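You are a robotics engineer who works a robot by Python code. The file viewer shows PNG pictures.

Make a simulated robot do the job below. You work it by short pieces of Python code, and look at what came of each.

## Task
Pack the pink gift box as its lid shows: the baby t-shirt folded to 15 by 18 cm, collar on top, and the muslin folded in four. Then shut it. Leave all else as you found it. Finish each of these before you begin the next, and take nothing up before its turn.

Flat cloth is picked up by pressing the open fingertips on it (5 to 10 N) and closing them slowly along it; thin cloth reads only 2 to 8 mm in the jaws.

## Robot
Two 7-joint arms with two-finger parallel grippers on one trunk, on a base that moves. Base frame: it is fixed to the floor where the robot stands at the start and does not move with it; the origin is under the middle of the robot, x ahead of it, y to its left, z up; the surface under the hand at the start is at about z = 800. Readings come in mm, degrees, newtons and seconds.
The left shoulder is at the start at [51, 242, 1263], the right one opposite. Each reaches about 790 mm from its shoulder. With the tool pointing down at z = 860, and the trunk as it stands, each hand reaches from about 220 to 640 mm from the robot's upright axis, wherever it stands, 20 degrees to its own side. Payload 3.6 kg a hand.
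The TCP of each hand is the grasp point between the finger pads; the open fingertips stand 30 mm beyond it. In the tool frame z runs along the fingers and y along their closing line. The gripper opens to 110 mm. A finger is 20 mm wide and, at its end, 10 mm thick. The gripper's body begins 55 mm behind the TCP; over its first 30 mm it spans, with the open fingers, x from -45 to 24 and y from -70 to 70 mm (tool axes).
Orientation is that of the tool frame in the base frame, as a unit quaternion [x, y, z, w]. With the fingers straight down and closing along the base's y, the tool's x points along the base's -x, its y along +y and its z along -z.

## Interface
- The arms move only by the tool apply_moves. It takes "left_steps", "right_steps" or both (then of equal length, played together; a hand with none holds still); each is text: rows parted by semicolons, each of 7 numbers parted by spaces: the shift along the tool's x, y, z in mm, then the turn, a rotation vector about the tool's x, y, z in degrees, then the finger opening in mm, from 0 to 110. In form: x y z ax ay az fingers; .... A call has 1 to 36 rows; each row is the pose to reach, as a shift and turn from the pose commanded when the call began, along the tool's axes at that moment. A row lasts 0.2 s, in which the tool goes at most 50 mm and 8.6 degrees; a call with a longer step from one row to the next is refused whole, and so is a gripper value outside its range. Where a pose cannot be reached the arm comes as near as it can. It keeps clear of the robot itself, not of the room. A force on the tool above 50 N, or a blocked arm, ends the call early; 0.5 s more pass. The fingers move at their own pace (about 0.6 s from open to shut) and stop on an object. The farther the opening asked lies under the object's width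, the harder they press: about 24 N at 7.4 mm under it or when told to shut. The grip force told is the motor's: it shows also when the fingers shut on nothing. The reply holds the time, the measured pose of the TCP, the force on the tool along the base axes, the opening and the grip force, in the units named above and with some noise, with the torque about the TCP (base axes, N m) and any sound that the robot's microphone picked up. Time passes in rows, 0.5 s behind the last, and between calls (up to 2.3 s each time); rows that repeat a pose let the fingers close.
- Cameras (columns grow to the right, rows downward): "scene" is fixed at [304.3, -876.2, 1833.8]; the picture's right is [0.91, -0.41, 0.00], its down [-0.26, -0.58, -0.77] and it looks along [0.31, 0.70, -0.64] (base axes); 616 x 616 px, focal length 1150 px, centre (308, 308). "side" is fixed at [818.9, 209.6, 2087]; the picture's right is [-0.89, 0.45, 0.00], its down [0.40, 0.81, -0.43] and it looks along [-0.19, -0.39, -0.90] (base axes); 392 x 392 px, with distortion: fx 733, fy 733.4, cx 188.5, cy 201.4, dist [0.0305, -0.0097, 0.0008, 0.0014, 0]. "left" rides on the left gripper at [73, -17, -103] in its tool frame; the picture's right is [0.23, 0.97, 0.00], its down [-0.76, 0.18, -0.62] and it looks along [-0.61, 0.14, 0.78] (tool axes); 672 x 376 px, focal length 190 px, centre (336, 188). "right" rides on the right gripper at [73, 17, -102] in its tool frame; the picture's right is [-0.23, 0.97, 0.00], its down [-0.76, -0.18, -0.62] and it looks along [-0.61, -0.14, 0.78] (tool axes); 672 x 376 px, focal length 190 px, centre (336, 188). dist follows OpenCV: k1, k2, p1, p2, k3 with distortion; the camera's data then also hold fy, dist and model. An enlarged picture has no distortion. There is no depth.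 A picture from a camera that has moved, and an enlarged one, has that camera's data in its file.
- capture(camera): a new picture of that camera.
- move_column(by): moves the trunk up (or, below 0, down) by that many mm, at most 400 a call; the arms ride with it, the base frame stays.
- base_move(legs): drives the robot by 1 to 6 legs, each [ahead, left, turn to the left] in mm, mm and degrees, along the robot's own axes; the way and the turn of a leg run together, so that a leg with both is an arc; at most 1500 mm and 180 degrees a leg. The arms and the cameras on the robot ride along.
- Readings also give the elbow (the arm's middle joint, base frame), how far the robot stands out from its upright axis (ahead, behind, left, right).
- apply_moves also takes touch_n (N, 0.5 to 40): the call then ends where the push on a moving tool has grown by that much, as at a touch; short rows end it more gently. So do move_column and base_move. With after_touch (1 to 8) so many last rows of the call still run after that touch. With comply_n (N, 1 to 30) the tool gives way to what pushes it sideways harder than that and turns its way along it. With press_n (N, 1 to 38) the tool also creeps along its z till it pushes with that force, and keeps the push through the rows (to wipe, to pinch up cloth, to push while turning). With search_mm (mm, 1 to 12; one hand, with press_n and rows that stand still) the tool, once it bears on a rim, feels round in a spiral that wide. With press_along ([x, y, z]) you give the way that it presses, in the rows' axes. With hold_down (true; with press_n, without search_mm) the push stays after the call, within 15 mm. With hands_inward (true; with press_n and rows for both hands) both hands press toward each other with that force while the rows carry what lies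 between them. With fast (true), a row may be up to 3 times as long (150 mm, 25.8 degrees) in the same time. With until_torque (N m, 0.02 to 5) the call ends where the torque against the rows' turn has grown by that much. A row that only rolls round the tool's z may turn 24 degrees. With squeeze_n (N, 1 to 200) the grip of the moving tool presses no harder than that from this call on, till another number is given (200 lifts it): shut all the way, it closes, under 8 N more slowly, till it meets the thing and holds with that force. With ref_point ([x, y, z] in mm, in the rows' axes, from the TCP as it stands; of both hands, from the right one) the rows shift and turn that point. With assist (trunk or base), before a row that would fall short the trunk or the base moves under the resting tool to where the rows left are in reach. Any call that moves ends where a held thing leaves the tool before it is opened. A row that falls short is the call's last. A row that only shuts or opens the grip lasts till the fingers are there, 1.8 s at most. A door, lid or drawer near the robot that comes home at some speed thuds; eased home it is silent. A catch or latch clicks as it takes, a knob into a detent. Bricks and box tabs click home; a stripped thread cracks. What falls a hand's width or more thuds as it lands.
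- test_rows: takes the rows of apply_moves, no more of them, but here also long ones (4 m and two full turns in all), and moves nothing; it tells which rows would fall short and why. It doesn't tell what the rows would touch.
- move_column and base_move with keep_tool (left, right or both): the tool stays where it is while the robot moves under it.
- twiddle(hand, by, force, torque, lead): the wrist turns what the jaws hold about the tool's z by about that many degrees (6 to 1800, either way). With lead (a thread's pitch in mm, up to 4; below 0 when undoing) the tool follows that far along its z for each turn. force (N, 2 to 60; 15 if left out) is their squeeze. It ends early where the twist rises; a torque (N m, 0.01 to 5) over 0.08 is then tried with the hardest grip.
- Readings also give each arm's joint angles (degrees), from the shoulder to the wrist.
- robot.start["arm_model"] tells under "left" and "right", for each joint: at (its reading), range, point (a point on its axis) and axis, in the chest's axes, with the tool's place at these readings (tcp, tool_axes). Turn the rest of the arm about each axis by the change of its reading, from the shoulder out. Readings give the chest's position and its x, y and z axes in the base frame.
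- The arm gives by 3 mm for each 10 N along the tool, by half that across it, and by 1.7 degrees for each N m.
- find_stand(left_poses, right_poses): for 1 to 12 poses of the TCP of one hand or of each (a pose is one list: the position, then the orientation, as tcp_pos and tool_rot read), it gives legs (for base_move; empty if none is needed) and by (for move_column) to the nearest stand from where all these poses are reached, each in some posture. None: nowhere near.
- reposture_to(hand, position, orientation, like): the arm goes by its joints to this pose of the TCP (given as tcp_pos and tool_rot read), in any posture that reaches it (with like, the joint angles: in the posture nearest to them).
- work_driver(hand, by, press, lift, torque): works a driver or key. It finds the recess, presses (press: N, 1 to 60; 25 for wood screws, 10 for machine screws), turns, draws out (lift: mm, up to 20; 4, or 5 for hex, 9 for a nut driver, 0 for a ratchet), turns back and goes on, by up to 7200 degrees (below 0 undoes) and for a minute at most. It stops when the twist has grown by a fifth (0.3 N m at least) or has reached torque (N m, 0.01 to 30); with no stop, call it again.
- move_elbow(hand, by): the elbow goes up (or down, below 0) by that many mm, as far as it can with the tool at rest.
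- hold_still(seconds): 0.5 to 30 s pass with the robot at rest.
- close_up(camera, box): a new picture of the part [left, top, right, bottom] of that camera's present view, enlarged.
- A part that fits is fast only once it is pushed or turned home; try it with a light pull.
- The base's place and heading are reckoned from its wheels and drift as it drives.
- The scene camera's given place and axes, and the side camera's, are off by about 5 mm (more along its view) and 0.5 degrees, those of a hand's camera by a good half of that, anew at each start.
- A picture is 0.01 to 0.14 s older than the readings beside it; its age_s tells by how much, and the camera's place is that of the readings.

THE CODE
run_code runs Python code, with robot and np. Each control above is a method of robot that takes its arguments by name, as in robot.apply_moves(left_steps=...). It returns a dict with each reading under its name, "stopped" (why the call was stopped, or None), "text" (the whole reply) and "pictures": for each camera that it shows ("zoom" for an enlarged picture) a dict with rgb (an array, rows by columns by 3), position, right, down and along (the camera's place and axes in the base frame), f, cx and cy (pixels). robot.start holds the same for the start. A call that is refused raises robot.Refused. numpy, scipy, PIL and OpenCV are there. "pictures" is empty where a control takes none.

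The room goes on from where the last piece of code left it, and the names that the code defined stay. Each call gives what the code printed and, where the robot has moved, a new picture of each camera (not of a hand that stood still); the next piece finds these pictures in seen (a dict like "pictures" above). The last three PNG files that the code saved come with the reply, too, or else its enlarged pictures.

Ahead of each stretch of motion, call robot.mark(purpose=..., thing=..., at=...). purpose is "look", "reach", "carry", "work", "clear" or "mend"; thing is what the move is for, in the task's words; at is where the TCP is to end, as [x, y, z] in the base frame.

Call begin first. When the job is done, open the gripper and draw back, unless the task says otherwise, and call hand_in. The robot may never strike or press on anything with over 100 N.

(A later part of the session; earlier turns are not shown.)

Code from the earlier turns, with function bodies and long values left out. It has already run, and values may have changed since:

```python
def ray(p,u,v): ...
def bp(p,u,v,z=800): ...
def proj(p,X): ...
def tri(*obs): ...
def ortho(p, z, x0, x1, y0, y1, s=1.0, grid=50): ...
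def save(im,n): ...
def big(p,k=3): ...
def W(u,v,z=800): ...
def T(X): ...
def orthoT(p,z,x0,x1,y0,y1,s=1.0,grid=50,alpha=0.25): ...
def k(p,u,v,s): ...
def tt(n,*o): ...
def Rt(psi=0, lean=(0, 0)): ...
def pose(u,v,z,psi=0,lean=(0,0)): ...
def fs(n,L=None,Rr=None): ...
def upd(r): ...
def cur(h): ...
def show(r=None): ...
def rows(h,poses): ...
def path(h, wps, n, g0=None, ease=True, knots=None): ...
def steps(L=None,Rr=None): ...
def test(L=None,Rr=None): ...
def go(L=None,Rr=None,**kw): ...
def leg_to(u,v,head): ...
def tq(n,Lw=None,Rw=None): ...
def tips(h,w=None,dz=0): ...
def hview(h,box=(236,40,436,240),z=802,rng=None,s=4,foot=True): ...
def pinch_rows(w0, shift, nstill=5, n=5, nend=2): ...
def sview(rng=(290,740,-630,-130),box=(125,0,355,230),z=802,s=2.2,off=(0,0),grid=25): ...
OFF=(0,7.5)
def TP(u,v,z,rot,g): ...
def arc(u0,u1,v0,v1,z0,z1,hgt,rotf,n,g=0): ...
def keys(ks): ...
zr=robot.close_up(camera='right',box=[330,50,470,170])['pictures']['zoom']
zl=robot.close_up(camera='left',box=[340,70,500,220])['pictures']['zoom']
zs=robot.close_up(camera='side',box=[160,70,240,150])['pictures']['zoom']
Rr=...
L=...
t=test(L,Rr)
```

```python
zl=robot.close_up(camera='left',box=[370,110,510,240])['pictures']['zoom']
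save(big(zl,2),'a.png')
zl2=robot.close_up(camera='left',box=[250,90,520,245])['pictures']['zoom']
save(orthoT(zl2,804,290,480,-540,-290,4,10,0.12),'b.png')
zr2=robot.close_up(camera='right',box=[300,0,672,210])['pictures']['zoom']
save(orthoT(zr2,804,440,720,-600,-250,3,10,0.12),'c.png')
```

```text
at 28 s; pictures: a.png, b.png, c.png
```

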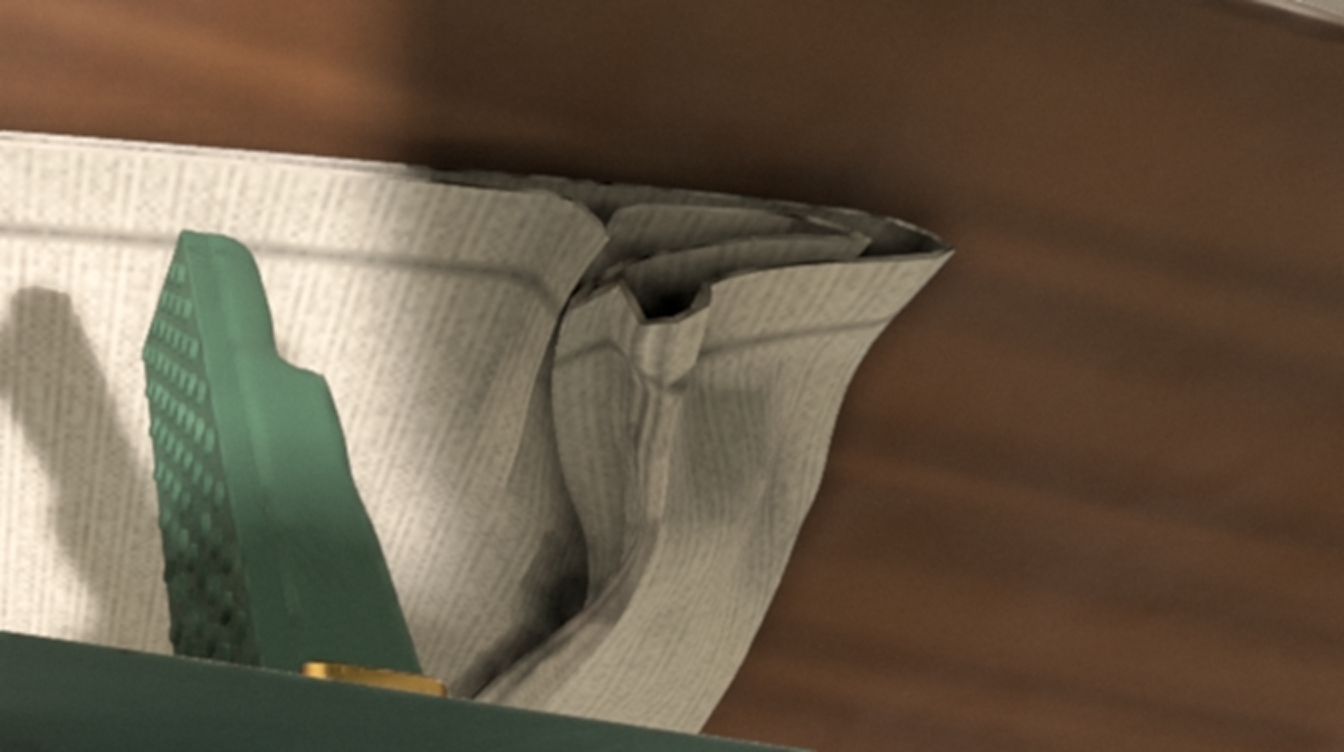

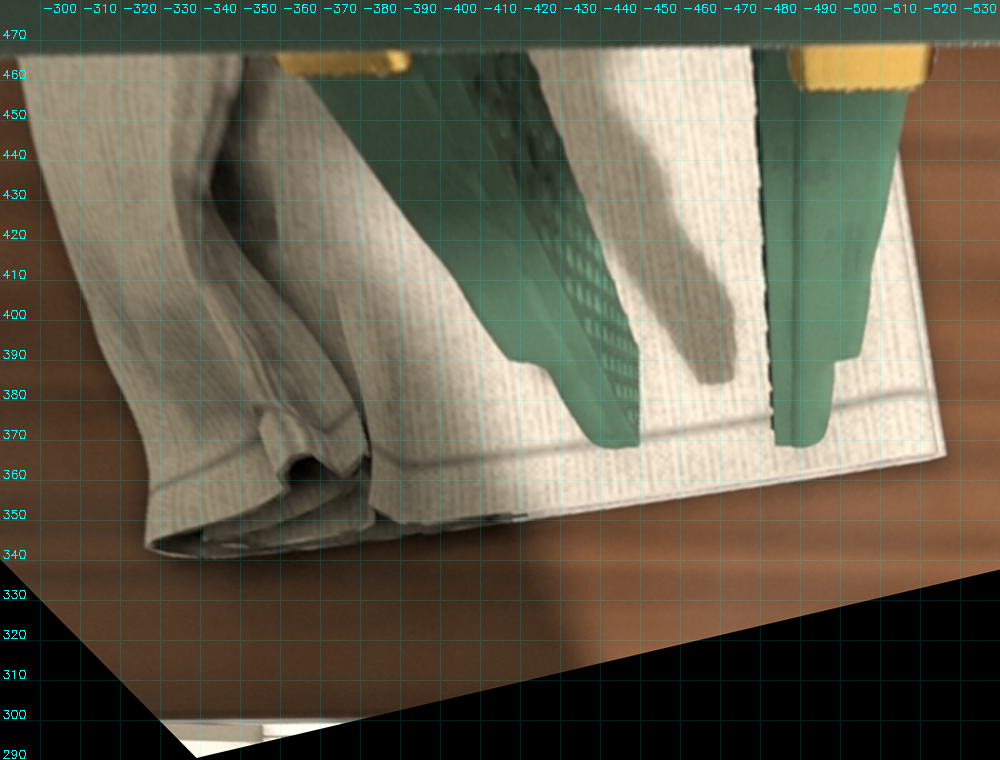

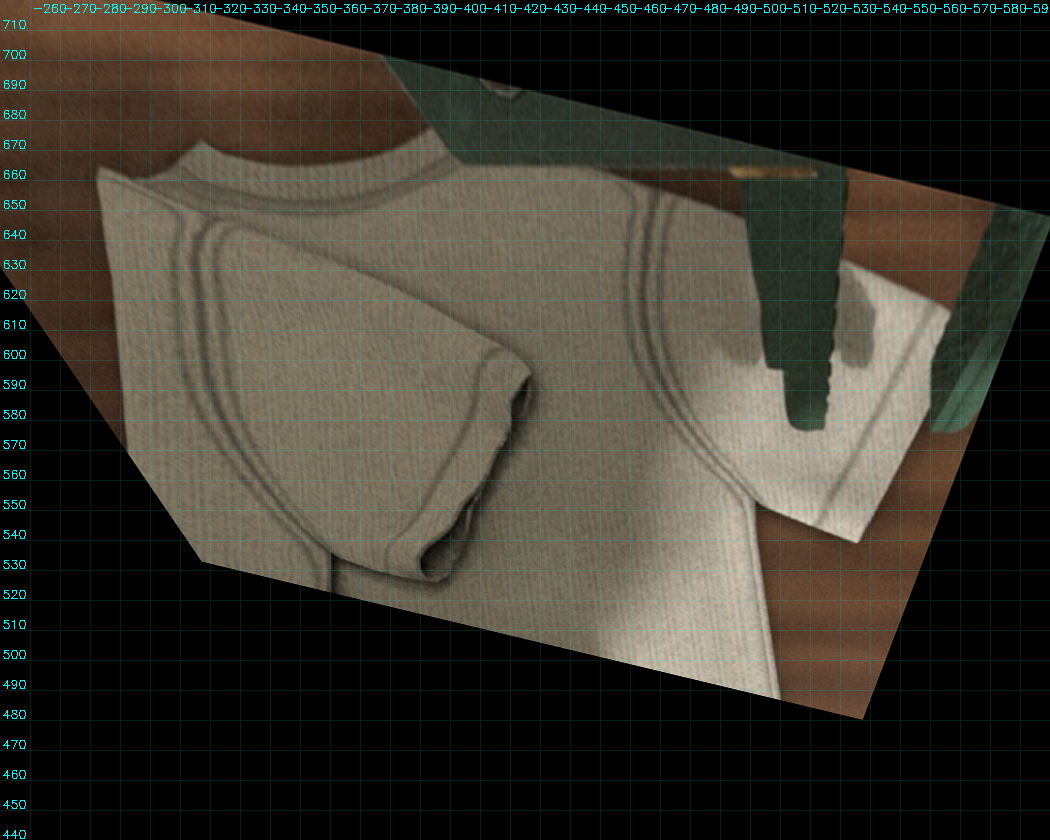

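```python
L=path('left',[TP(390,-500,818,Rt(7),23),TP(394,-504.3,806,Rt(8),23)],5)
Rr=path('right',[TP(584,-538,818,Rt(6),26),TP(585,-538,806,Rt(7),26)],5)
robot.mark(purpose='reach',thing='baby t-shirt',at=[float(x) for x in Rr[-1][0]])
r=go(L,Rr)
def pinch_rows(w0,sg,nstill=4,n=4,nend=2,wend=4):
    ws=[w0]*nstill+list(np.linspace(w0,12.5,n)[1:])+[0]*(1+nend)
    sh=[sg*(w0-max(w,wend))/2 for w in ws]
    sh=sh[1:]+[sh[-1]]   # the arm lags the fingers by a row
    return '; '.join('0 %.2f 0 0 0 0 %.1f'%(s,w) for s,w in zip(sh,ws))
robot.mark(purpose='work',thing='baby t-shirt',at=[float(x) for x in W(584,-527,831)])
r=upd(robot.apply_moves(left_steps=pinch_rows(23,1,5,3,3),right_steps=pinch_rows(26,1,4,4,3),press_n=7));show(r)
save(hview('left'),'a.png');save(hview('right'),'b.png');save(sview(off=OFF),'c.png')
```

```text
left T [ 394.3 -504.6  836.1] tip [ 394.1 -504.6  806.1] z [-0.01 -0.   -1.  ] psi 7.8 F [0.0, 0.0, -0.2] w 22.8 g 0.0 q [95, -17, -109, 88, 110, -86, 140] el [ 447.  -233.2 1115.2]
right T [ 585.  -538.7  836.1] tip [ 584.9 -538.9  806.1] z [-0. -0. -1.] psi 7.0 F [0.3, -0.2, 0.3] w 27.9 g 0.1 q [96, 37, -106, 96, 109, -85, 79] el [ 427.7 -761.5 1122.1]
t 29.2 base [-39.8, -362.6, -18.4] out [560.0, 300.0, 310.0, 480.0] chest [ 141.6 -357.1 1155. ]
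left T [ 391.9 -495.8  831.5] tip [ 391.8 -495.9  801.5] z [-0. -0. -1.] psi 7.6 F [0.2, -1.6, 5.8] w 4.2 g 2.5 q [95, -16, -110, 90, 109, -85, 140] el [ 449.  -226.1 1114.1]
right T [ 583.2 -527.6  828.4] tip [ 583.3 -527.8  798.4] z [ 0.01 -0.01 -1.  ] psi 6.9 F [-0.8, -0.7, 7.5] w 3.9 g 6.4 q [94, 35, -106, 95, 107, -84, 80] el [ 431.3 -753.2 1116. ]
t 36.4 base [-39.9, -362.6, -18.4] out [560.0, 300.0, 310.0, 470.0] chest [ 140.3 -357.  1154.9]
at 36 s; pictures: scene, right, left, side, a.png, b.png, c.png
```

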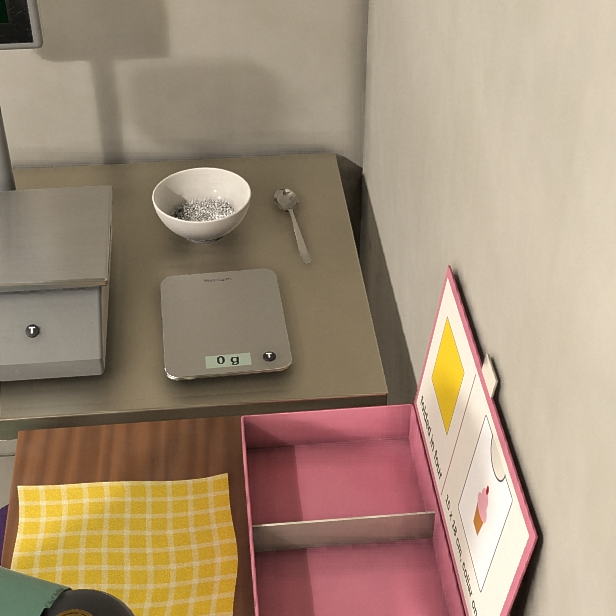

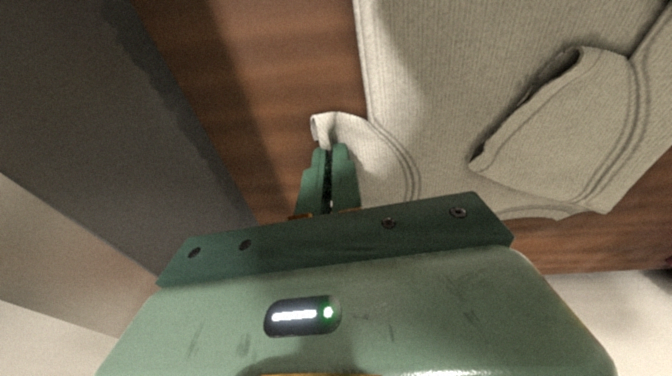

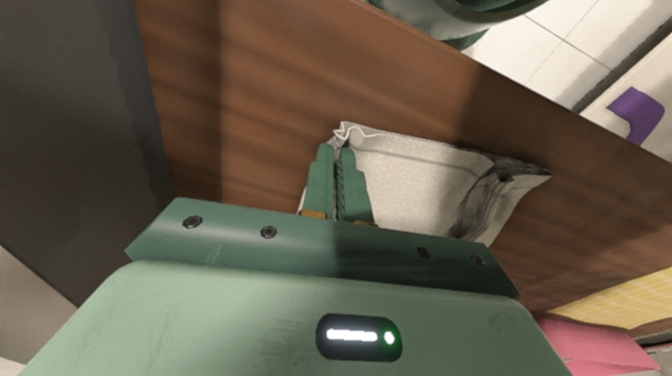

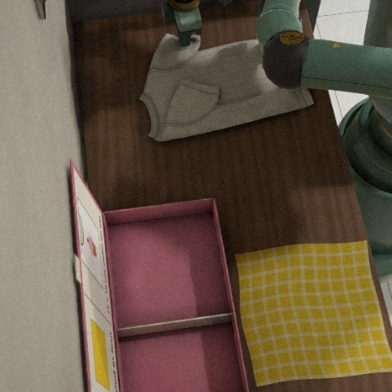

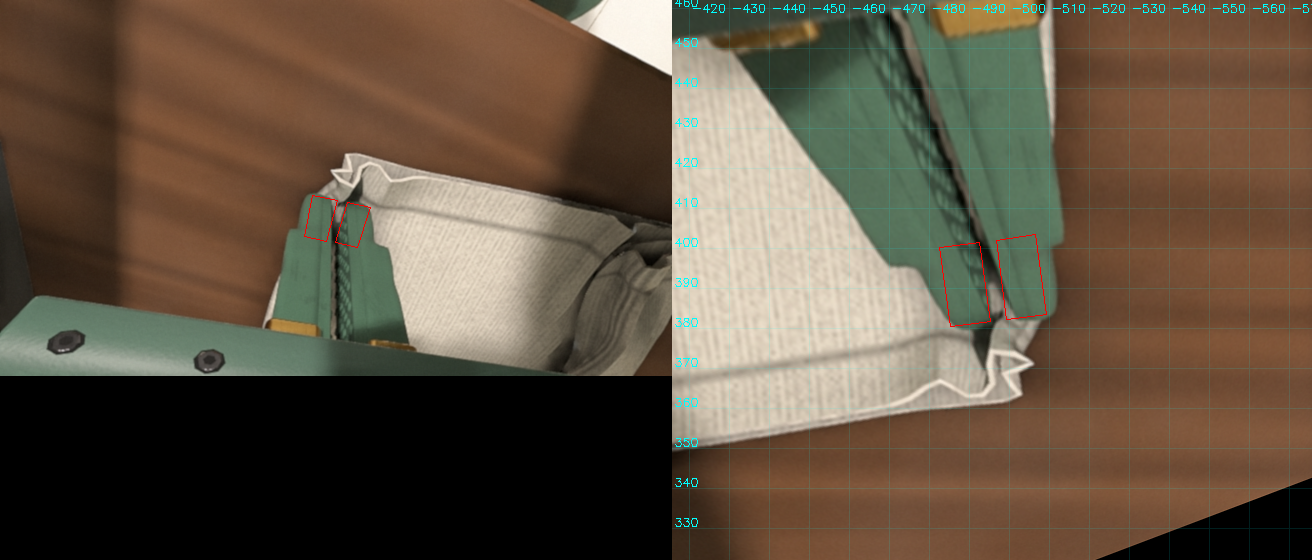

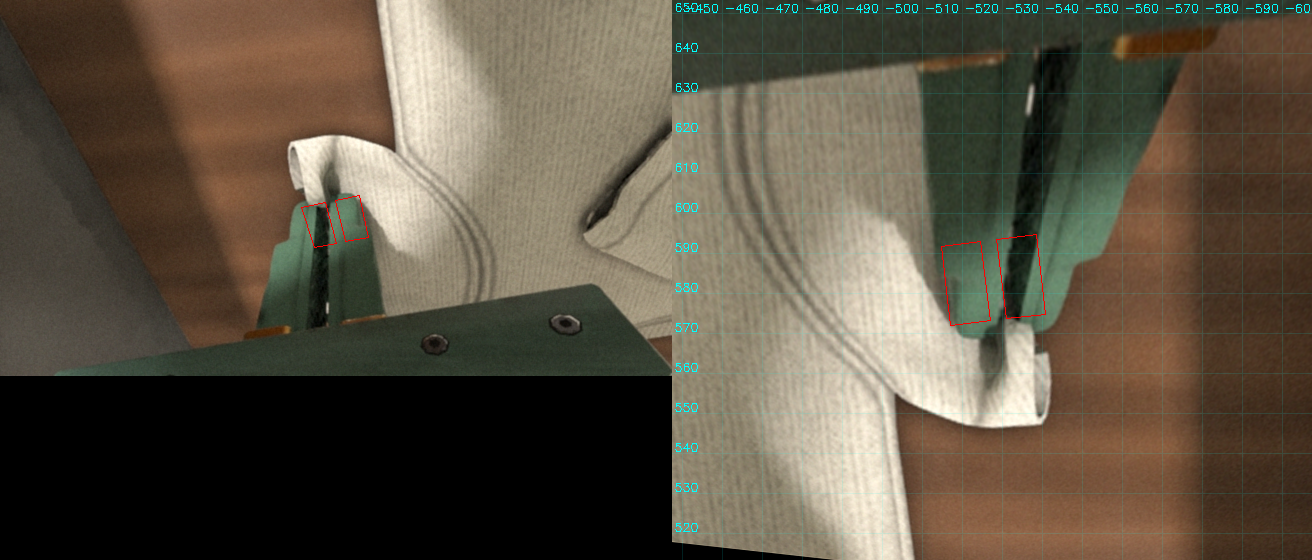

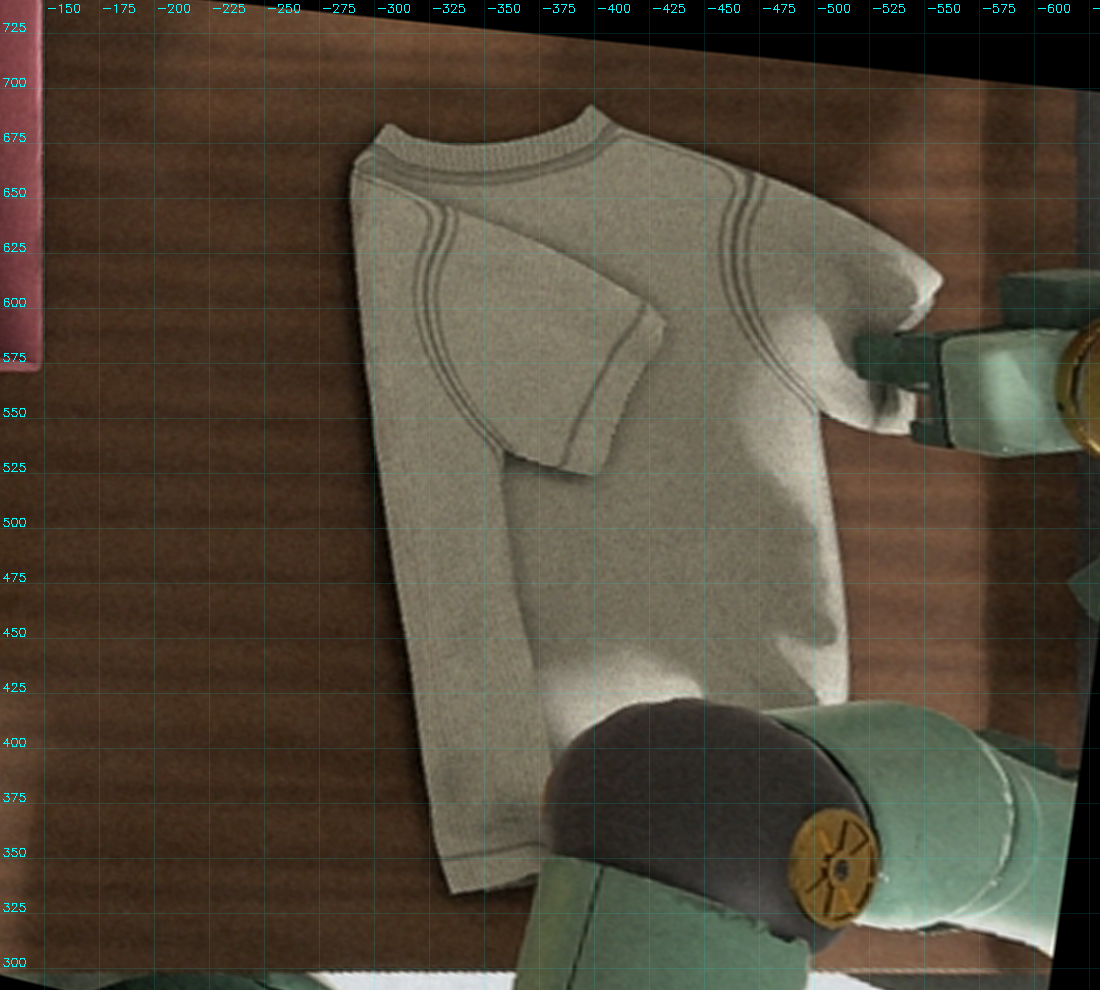

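```python
for fl in (0,4,7):
    L=arc(392,386,-496,-455,803.5,814,26,lambda t:Rt(7.6,(fl*min(1,2.2*t),35*t)),14)
    Rr=arc(583,565,-528,-371,800.5,815,66,lambda t:Rt(7,(0,8*t)),14)
    t=test(L,Rr)
    if 'every row' in t['text']: break
if 'every row' in t['text']:
    print(fl)
    robot.mark(purpose='work',thing='baby t-shirt',at=[float(x) for x in Rr[-1][0]])
    r=go(L,Rr)
    save(hview('left',box=(186,20,486,240),z=806),'a.png');save(hview('right',box=(186,20,486,240),z=806),'b.png');save(sview(off=OFF,z=806),'c.png')
```

```text
TEST: every row is in reach
0
left T [ 386.5 -436.8  836. ] tip [ 386.4 -454.   811.4] z [-0.   -0.57 -0.82] psi 6.4 F [0.6, 0.3, 0.8] w 2.1 g 24.0 q [80, 17, -104, 120, 66, -59, 136] el [ 444.9  -49.4 1041. ]
right T [ 565.2 -366.2  842.2] tip [ 565.1 -370.2  812.5] z [-0.   -0.13 -0.99] psi 7.0 F [-0.2, 0.1, 0.4] w 3.9 g 7.0 q [98, 5, -110, 81, 117, -92, 97] el [ 474.3 -597.5 1130. ]
t 39.6 base [-39.9, -362.6, -18.4] out [540.0, 300.0, 370.0, 310.0] chest [ 141.4 -356.8 1155. ]
at 40 s; pictures: scene, right, left, side, a.png, b.png, c.png
```

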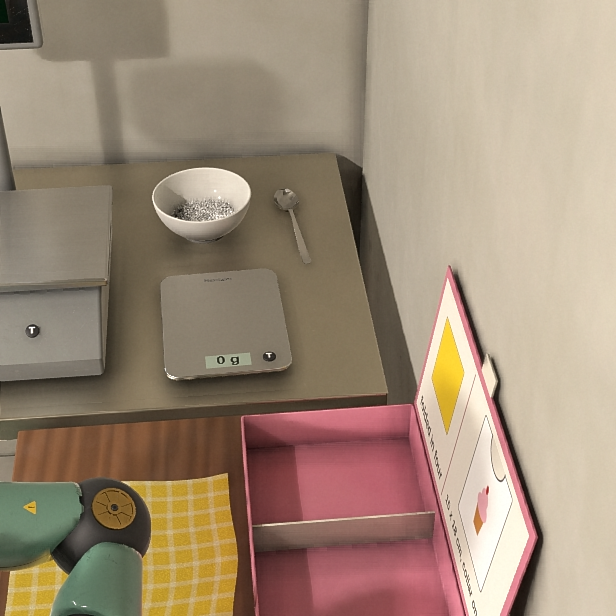

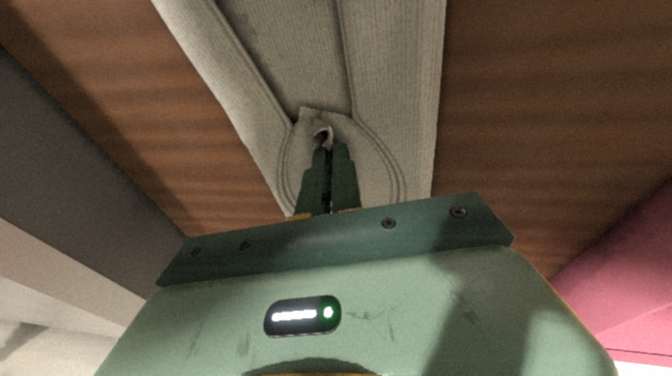

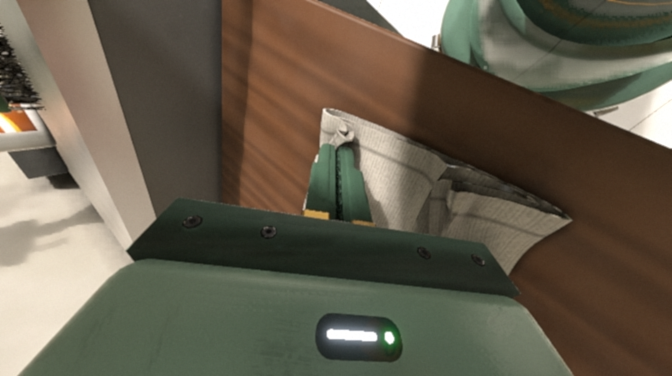

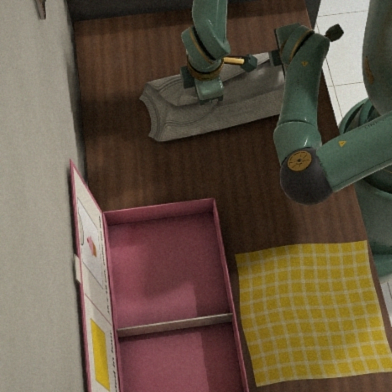

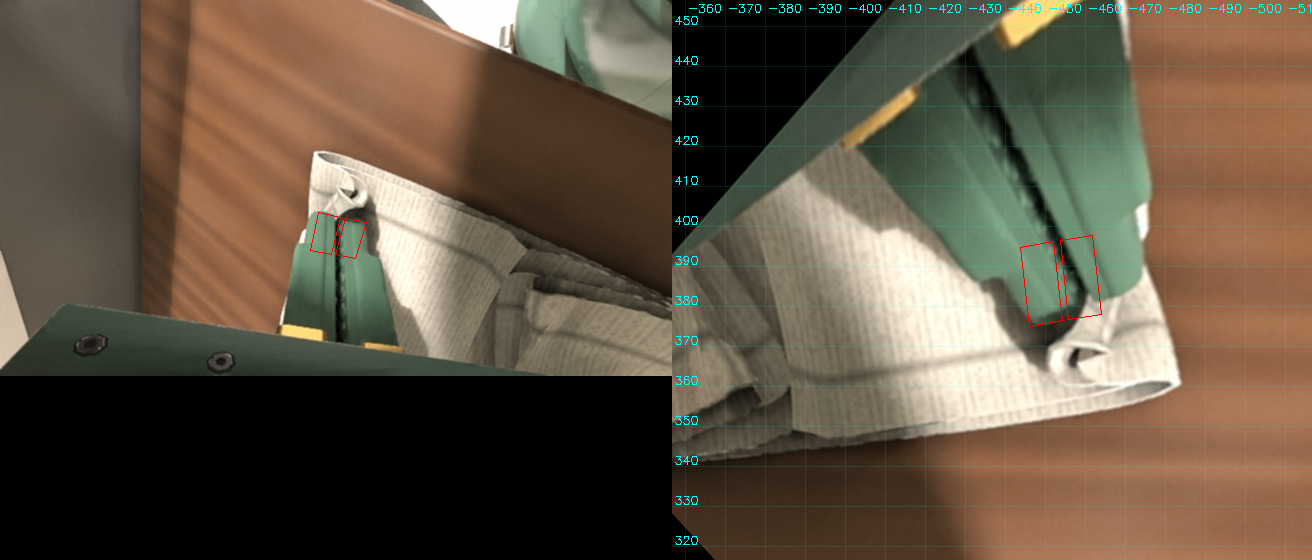

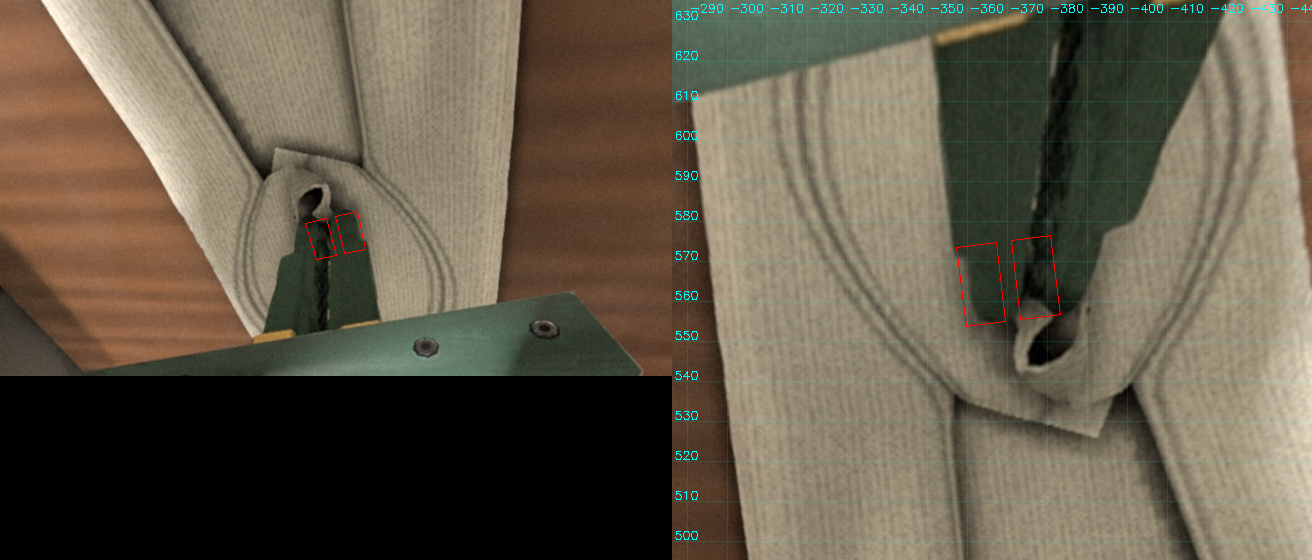

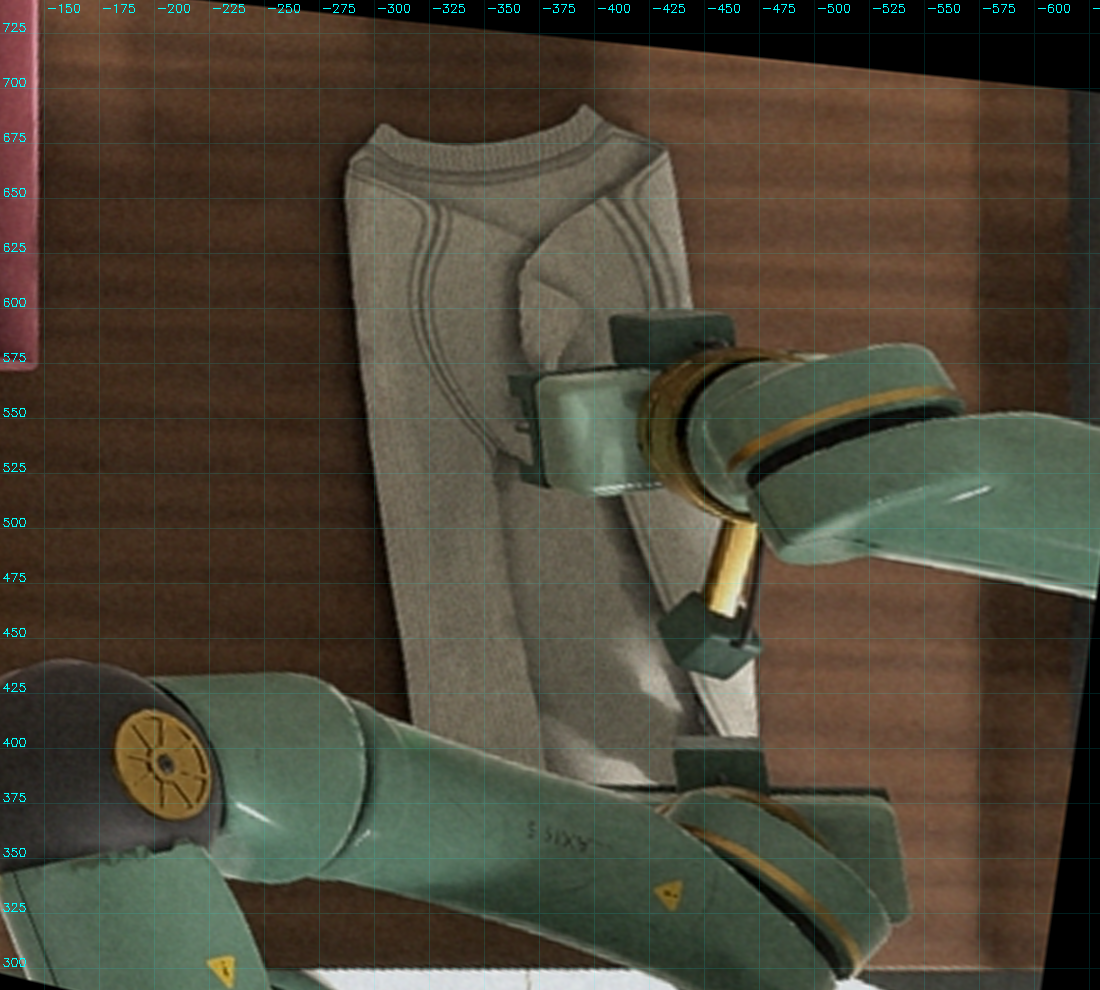

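```python
L=keys([(0,386.4,-454,811.4,7,0,35,0),(2,385,-444,812,7,0,35,0),(1,385,-447,815,7,0,35,14),(2,385,-447,815,7,0,35,14),(3,383,-422,822,7,0,30,14),(4,385,-370,860,7,3,15,20),(5,400,-220,900,5,0,0,30)])
Rr=keys([(0,565,-370,812.5,7,0,8,0),(2,565,-365,814,7,0,6,0),(1,566,-372,818,7,0,3,18),(2,573,-386,822,7,0,0,36),(1,577,-387,810,7,0,0,36),(7,571,-328,809.5,7,0,0,8),(4,590,-345,880,7,0,0,20)])
t=test(L,Rr)
if 'every row' in t['text']:
    robot.mark(purpose='clear',thing='baby t-shirt',at=[float(x) for x in Rr[-1][0]])
    r=go(L,Rr)
    save(sview(off=OFF,z=806),'c.png')
```

```text
TEST: every row is in reach
left T [ 398.6 -219.9  930.1] tip [ 398.7 -220.   900.1] z [ 0. -0. -1.] psi 5.1 F [0.5, 0.1, 0.0] w 30.0 g 0.2 q [116, 37, -113, 140, 112, -85, 130] el [ 415.1   54.7 1212. ]
right T [ 589.9 -344.7  910.5] tip [ 589.8 -344.8  880.5] z [-0. -0. -1.] psi 7.1 F [0.0, 0.0, 0.2] w 19.8 g 0.0 q [102, 6, -103, 79, 123, -94, 93] el [ 474.5 -604.7 1157.1]
t 43.5 base [-39.9, -362.6, -18.4] out [570.0, 300.0, 480.0, 320.0] chest [ 141.4 -356.7 1155. ]
at 43 s; pictures: scene, right, left, side, c.png
```

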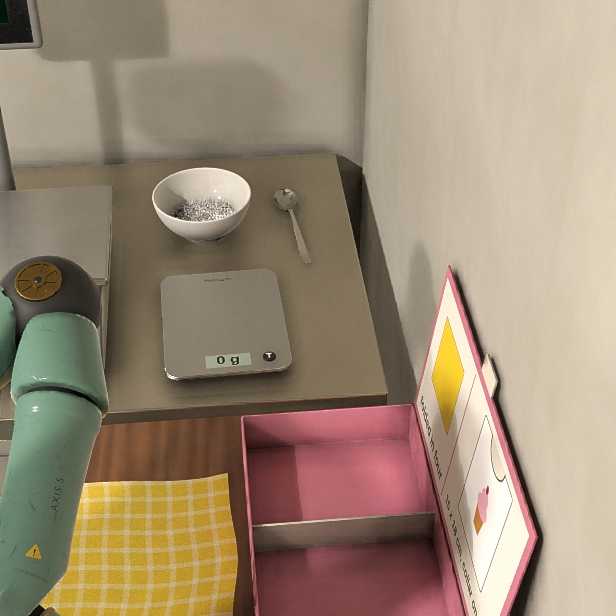

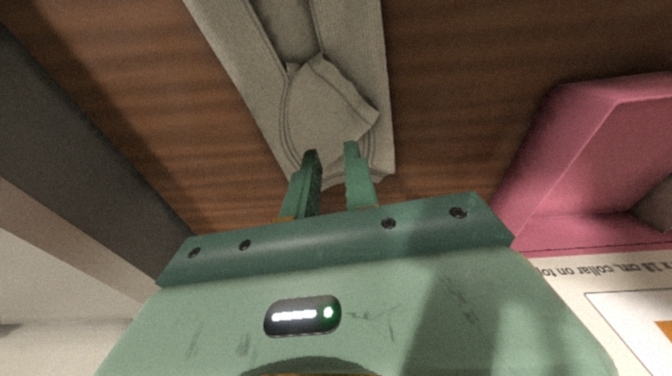

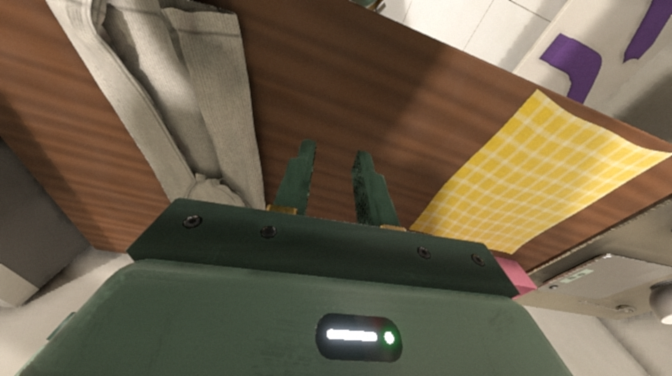

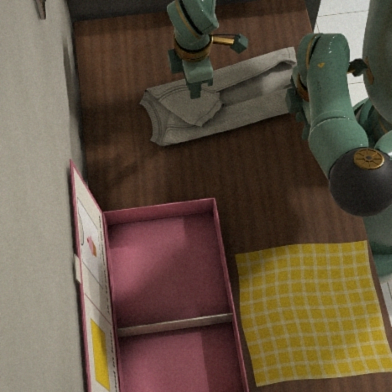

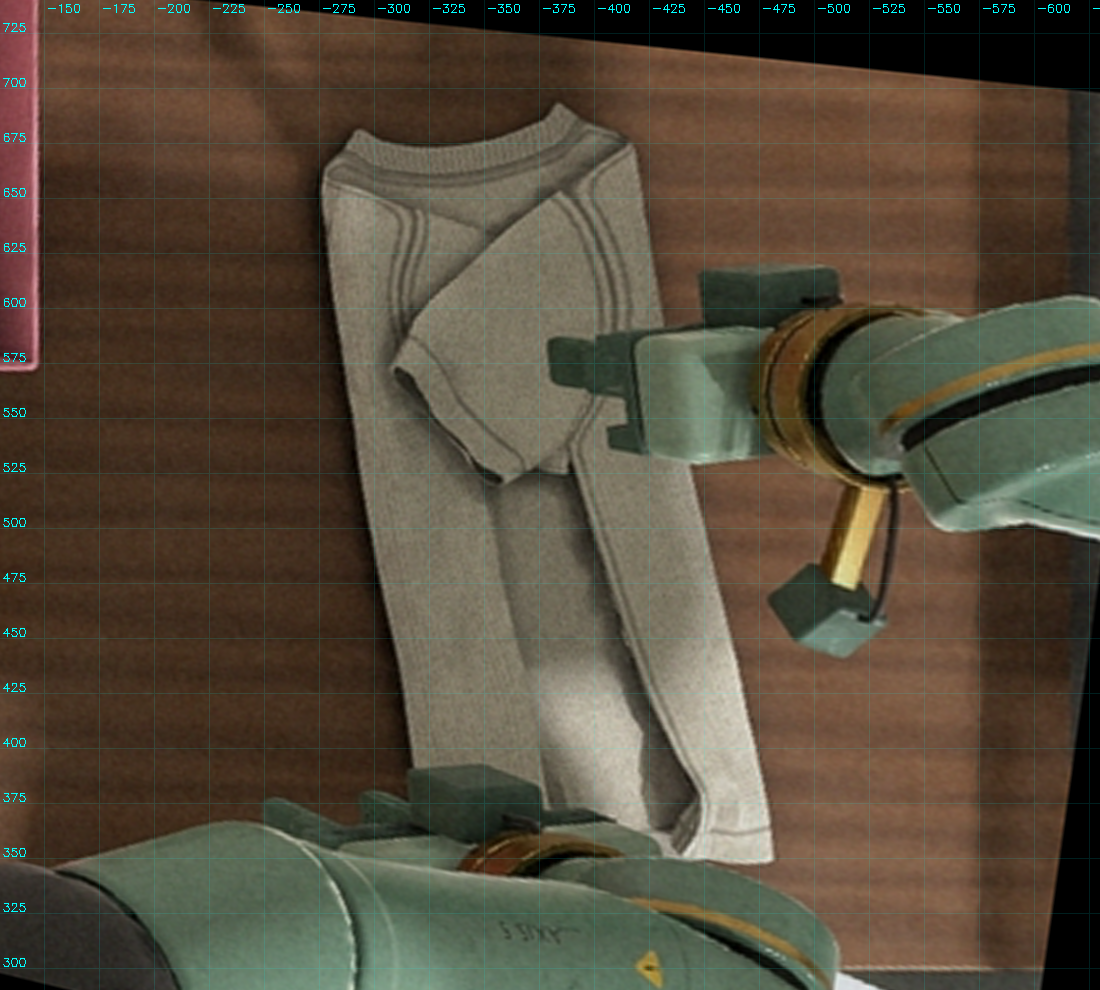

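```python
A=np.array([np.cos(np.radians(9.5)),np.sin(np.radians(9.5))]);Bv=np.array([-A[1],A[0]])
C0=np.array([687,-338.5])   # middle between the collar tips
def SP(a,b): return C0+a*A+b*Bv
for half in (50,55,60,65):
  for ln in (0,):
    l=SP(-32,half-2);rr=SP(-32,-half-2);l2=SP(-185,half-2);r2=SP(-185,-half-2);l3=SP(-335,half-2);r3=SP(-335,-half-2)
    tq(str(half),[TP(520,-200,900,Rt(-40),30),TP(*l,850,Rt(-80.5),30),TP(*l,802,Rt(-80.5),30),TP(*l2,950,Rt(-80.5),0),TP(*l3,825,Rt(-80.5),0)],
      [TP(620,-450,900,Rt(50),30),TP(*rr,850,Rt(99.5),30),TP(*rr,802,Rt(99.5),30),TP(*r2,950,Rt(99.5),0),TP(*r3,825,Rt(99.5),0)])
```

```text
50 -> every row is in reach
55 -> every row is in reach
60 -> every row is in reach
65 -> every row is in reach
at 43 s; pictures: scene, side
```

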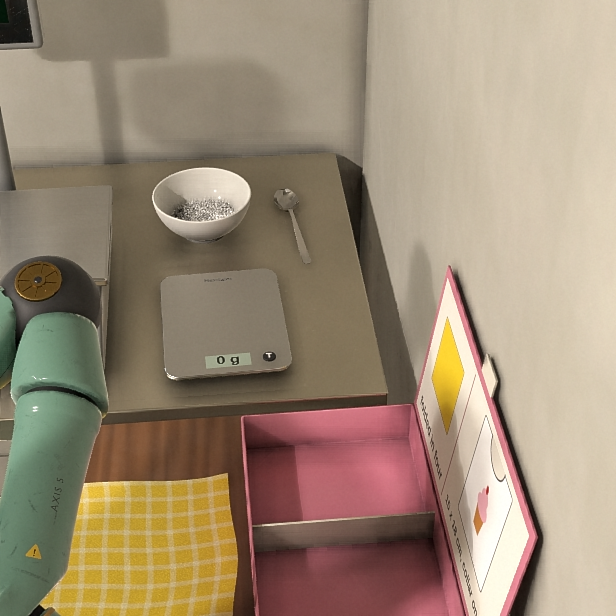

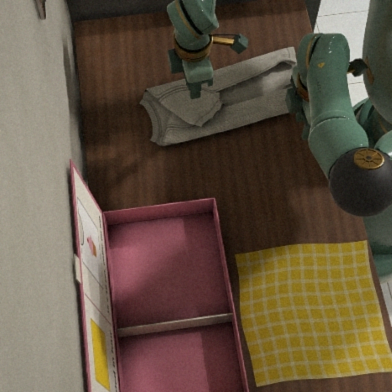

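```python
l=SP(-30,55);rr=SP(-30,-58);print(l,rr)
L=path('left',[TP(540,-215,895,Rt(-42,(1,0)),28),TP(*l,838,Rt(-80.5,(3.5,0)),26)],15)
Rr=path('right',[TP(635,-420,880,Rt(55,(1,0)),24),TP(*rr,835,Rt(99.5,(3.5,0)),26)],15,knots=[0.5,1])
t=test(L,Rr)
if 'every row' in t['text']:
    robot.mark(purpose='reach',thing='baby t-shirt',at=[float(x) for x in Rr[-1][0]])
    r=go(L,Rr)
    save(hview('left',z=804),'a.png');save(hview('right',z=802),'b.png');save(sview(off=OFF,z=806),'c.png')
```

```text
[ 648.33381363 -289.20572009] [ 666.98419309 -400.65599306]
TEST: every row is in reach
left T [ 650.4 -289.4  868. ] tip [ 648.6 -289.2  838.1] z [-0.06  0.01 -1.  ] psi -80.5 F [0.1, 0.1, -0.5] w 27.0 g 0.2 q [92, 11, -95, 64, 119, -100, 3] el [ 466.7  -81.1 1106.1]
right T [ 668.1 -400.9  864.3] tip [ 666.2 -401.   834.4] z [-0.06 -0.   -1.  ] psi 99.3 F [-0.7, -0.5, 0.3] w 25.8 g 0.1 q [87, 5, -85, 53, 114, -106, -17] el [ 467.2 -595.4 1084. ]
t 46.9 base [-39.9, -362.6, -18.4] out [660.0, 300.0, 340.0, 310.0] chest [ 141.4 -357.1 1155. ]
at 47 s; pictures: scene, right, left, side, a.png, b.png, c.png
```

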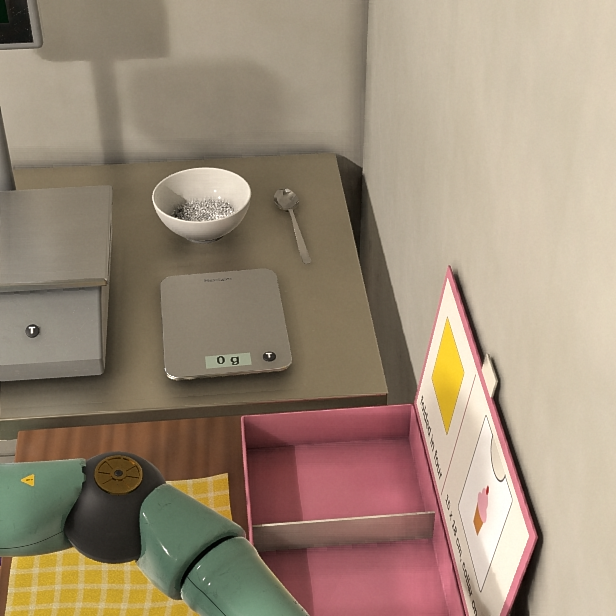

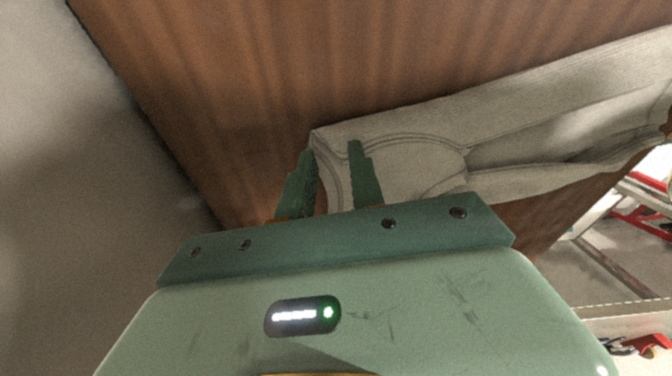

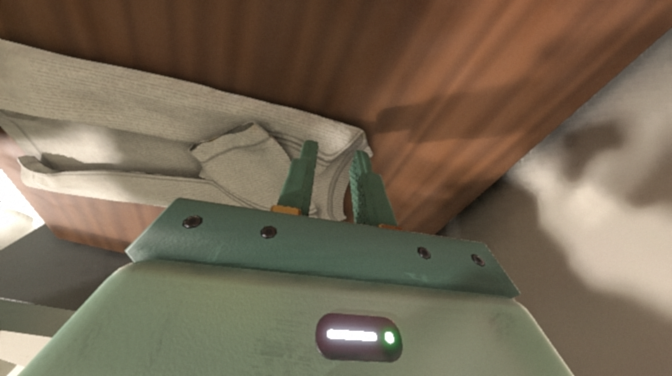

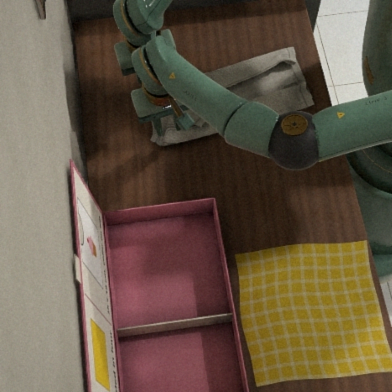

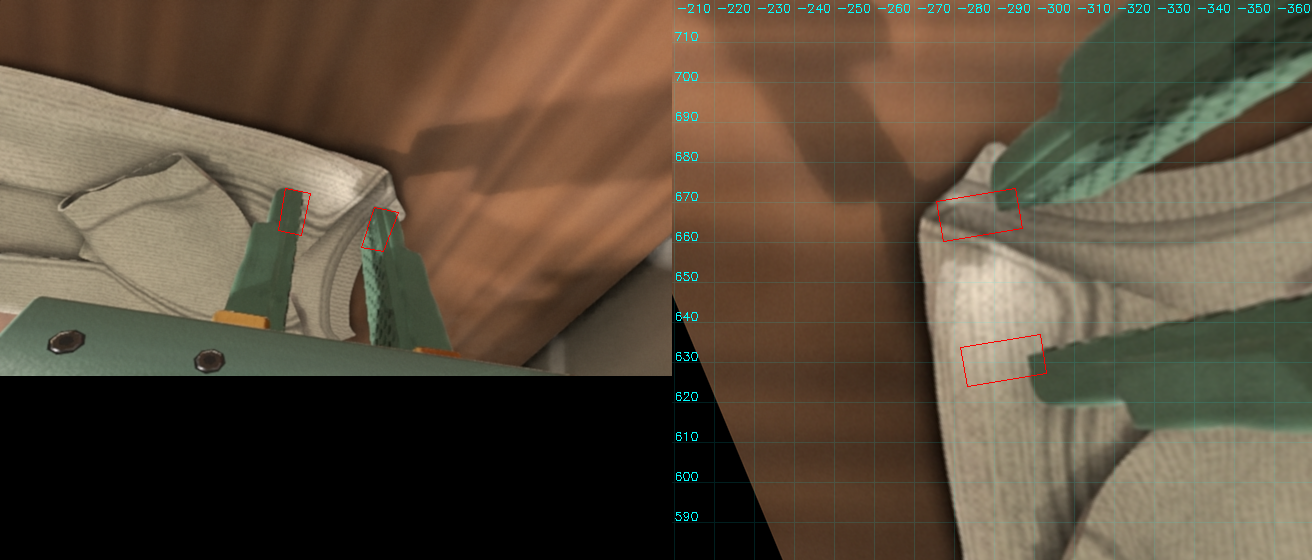

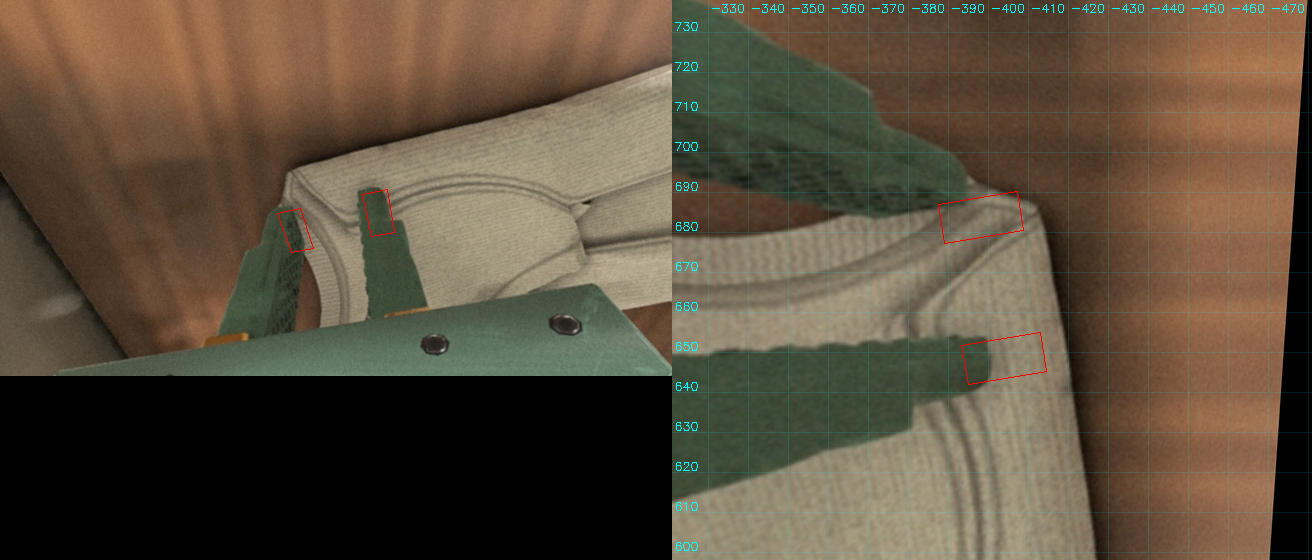

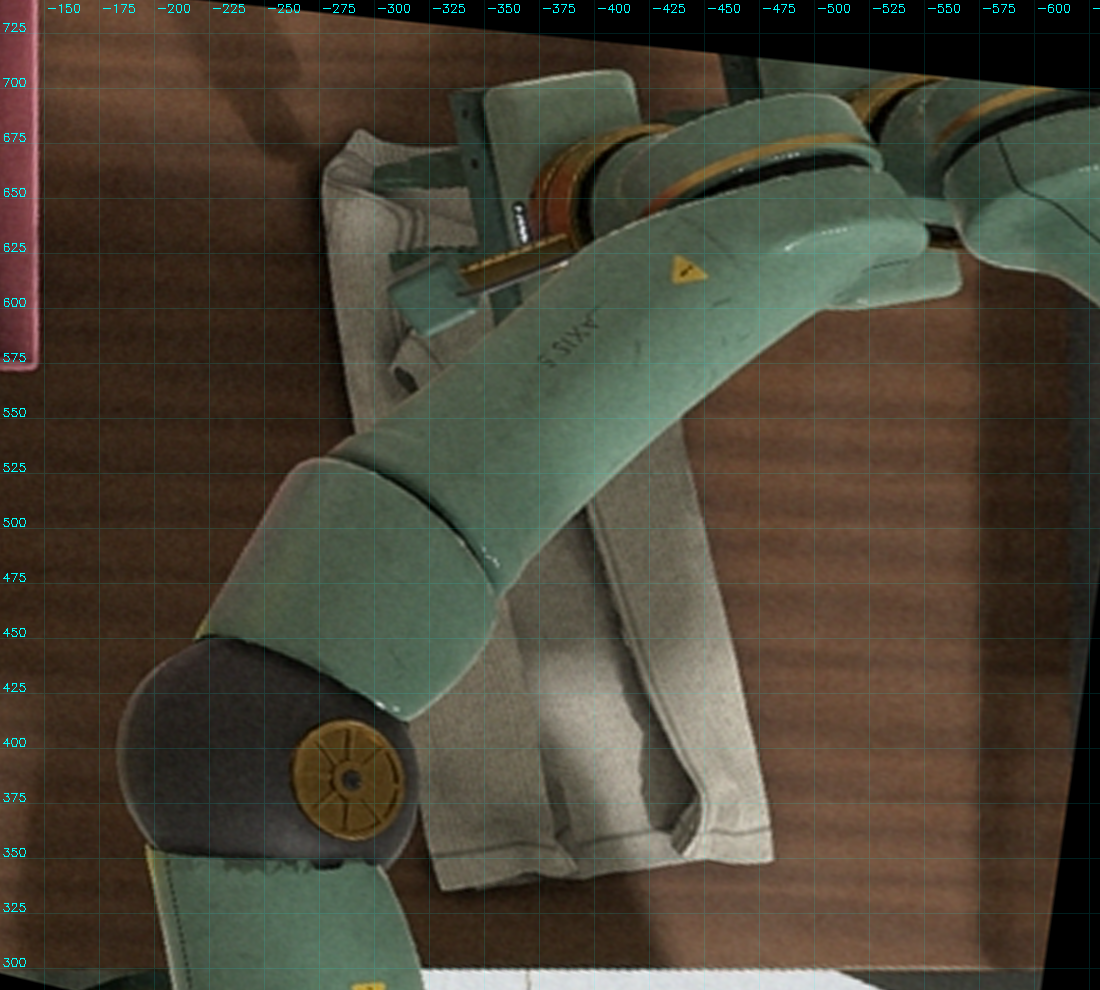

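```python
L=path('left',[TP(650.5,-290,808,Rt(-80.5,(3.5,0)),27)],3)
Rr=path('right',[TP(666.5,-399,804,Rt(99.5,(3.5,0)),26)],3)
robot.mark(purpose='reach',thing='baby t-shirt',at=[float(x) for x in Rr[-1][0]])
r=go(L,Rr)
robot.mark(purpose='work',thing='baby t-shirt',at=[float(x) for x in W(657,-400,830)])
r=upd(robot.apply_moves(left_steps=pinch_rows(27,-1,4,4,2,6),right_steps=pinch_rows(26,1,4,4,2,6),press_n=8));show(r)
save(hview('left',z=804),'a.png');save(hview('right',z=802),'b.png');save(sview(off=OFF,z=806),'c.png')
```

```text
left T [ 653.1 -290.1  838.7] tip [ 651.2 -290.2  808.8] z [-0.06 -0.01 -1.  ] psi -80.5 F [0.1, -0.1, -0.1] w 27.0 g 0.0 q [89, 10, -94, 60, 116, -97, 0] el [ 465.   -87.9 1087.9]
right T [ 669.1 -399.4  834.1] tip [ 667.3 -399.3  804.2] z [-0.06  0.   -1.  ] psi 99.6 F [-0.2, -0.1, -0.1] w 25.8 g 0.0 q [84, 3, -85, 49, 110, -103, -21] el [ 463.  -586.4 1067.9]
t 47.9 base [-39.9, -362.6, -18.4] out [660.0, 300.0, 340.0, 300.0] chest [ 141.4 -357.  1155. ]
left T [ 642.5 -291.5  832.9] tip [ 640.7 -291.6  803. ] z [-0.06 -0.   -1.  ] psi -80.3 F [1.6, -0.7, 7.7] w 4.2 g 7.4 q [88, 11, -95, 64, 114, -96, 2] el [ 463.6  -81.  1084.1]
right T [ 658.4 -400.1  830.4] tip [ 656.8 -400.   800.4] z [-0.05  0.   -1.  ] psi 99.8 F [1.3, 0.2, 7.7] w 3.3 g 3.9 q [83, 6, -85, 54, 109, -102, -19] el [ 461.8 -598.6 1063.9]
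t 54.8 base [-39.8, -362.6, -18.4] out [650.0, 300.0, 340.0, 320.0] chest [ 140.3 -356.9 1155.1]
at 55 s; pictures: scene, right, left, side, a.png, b.png, c.png
```

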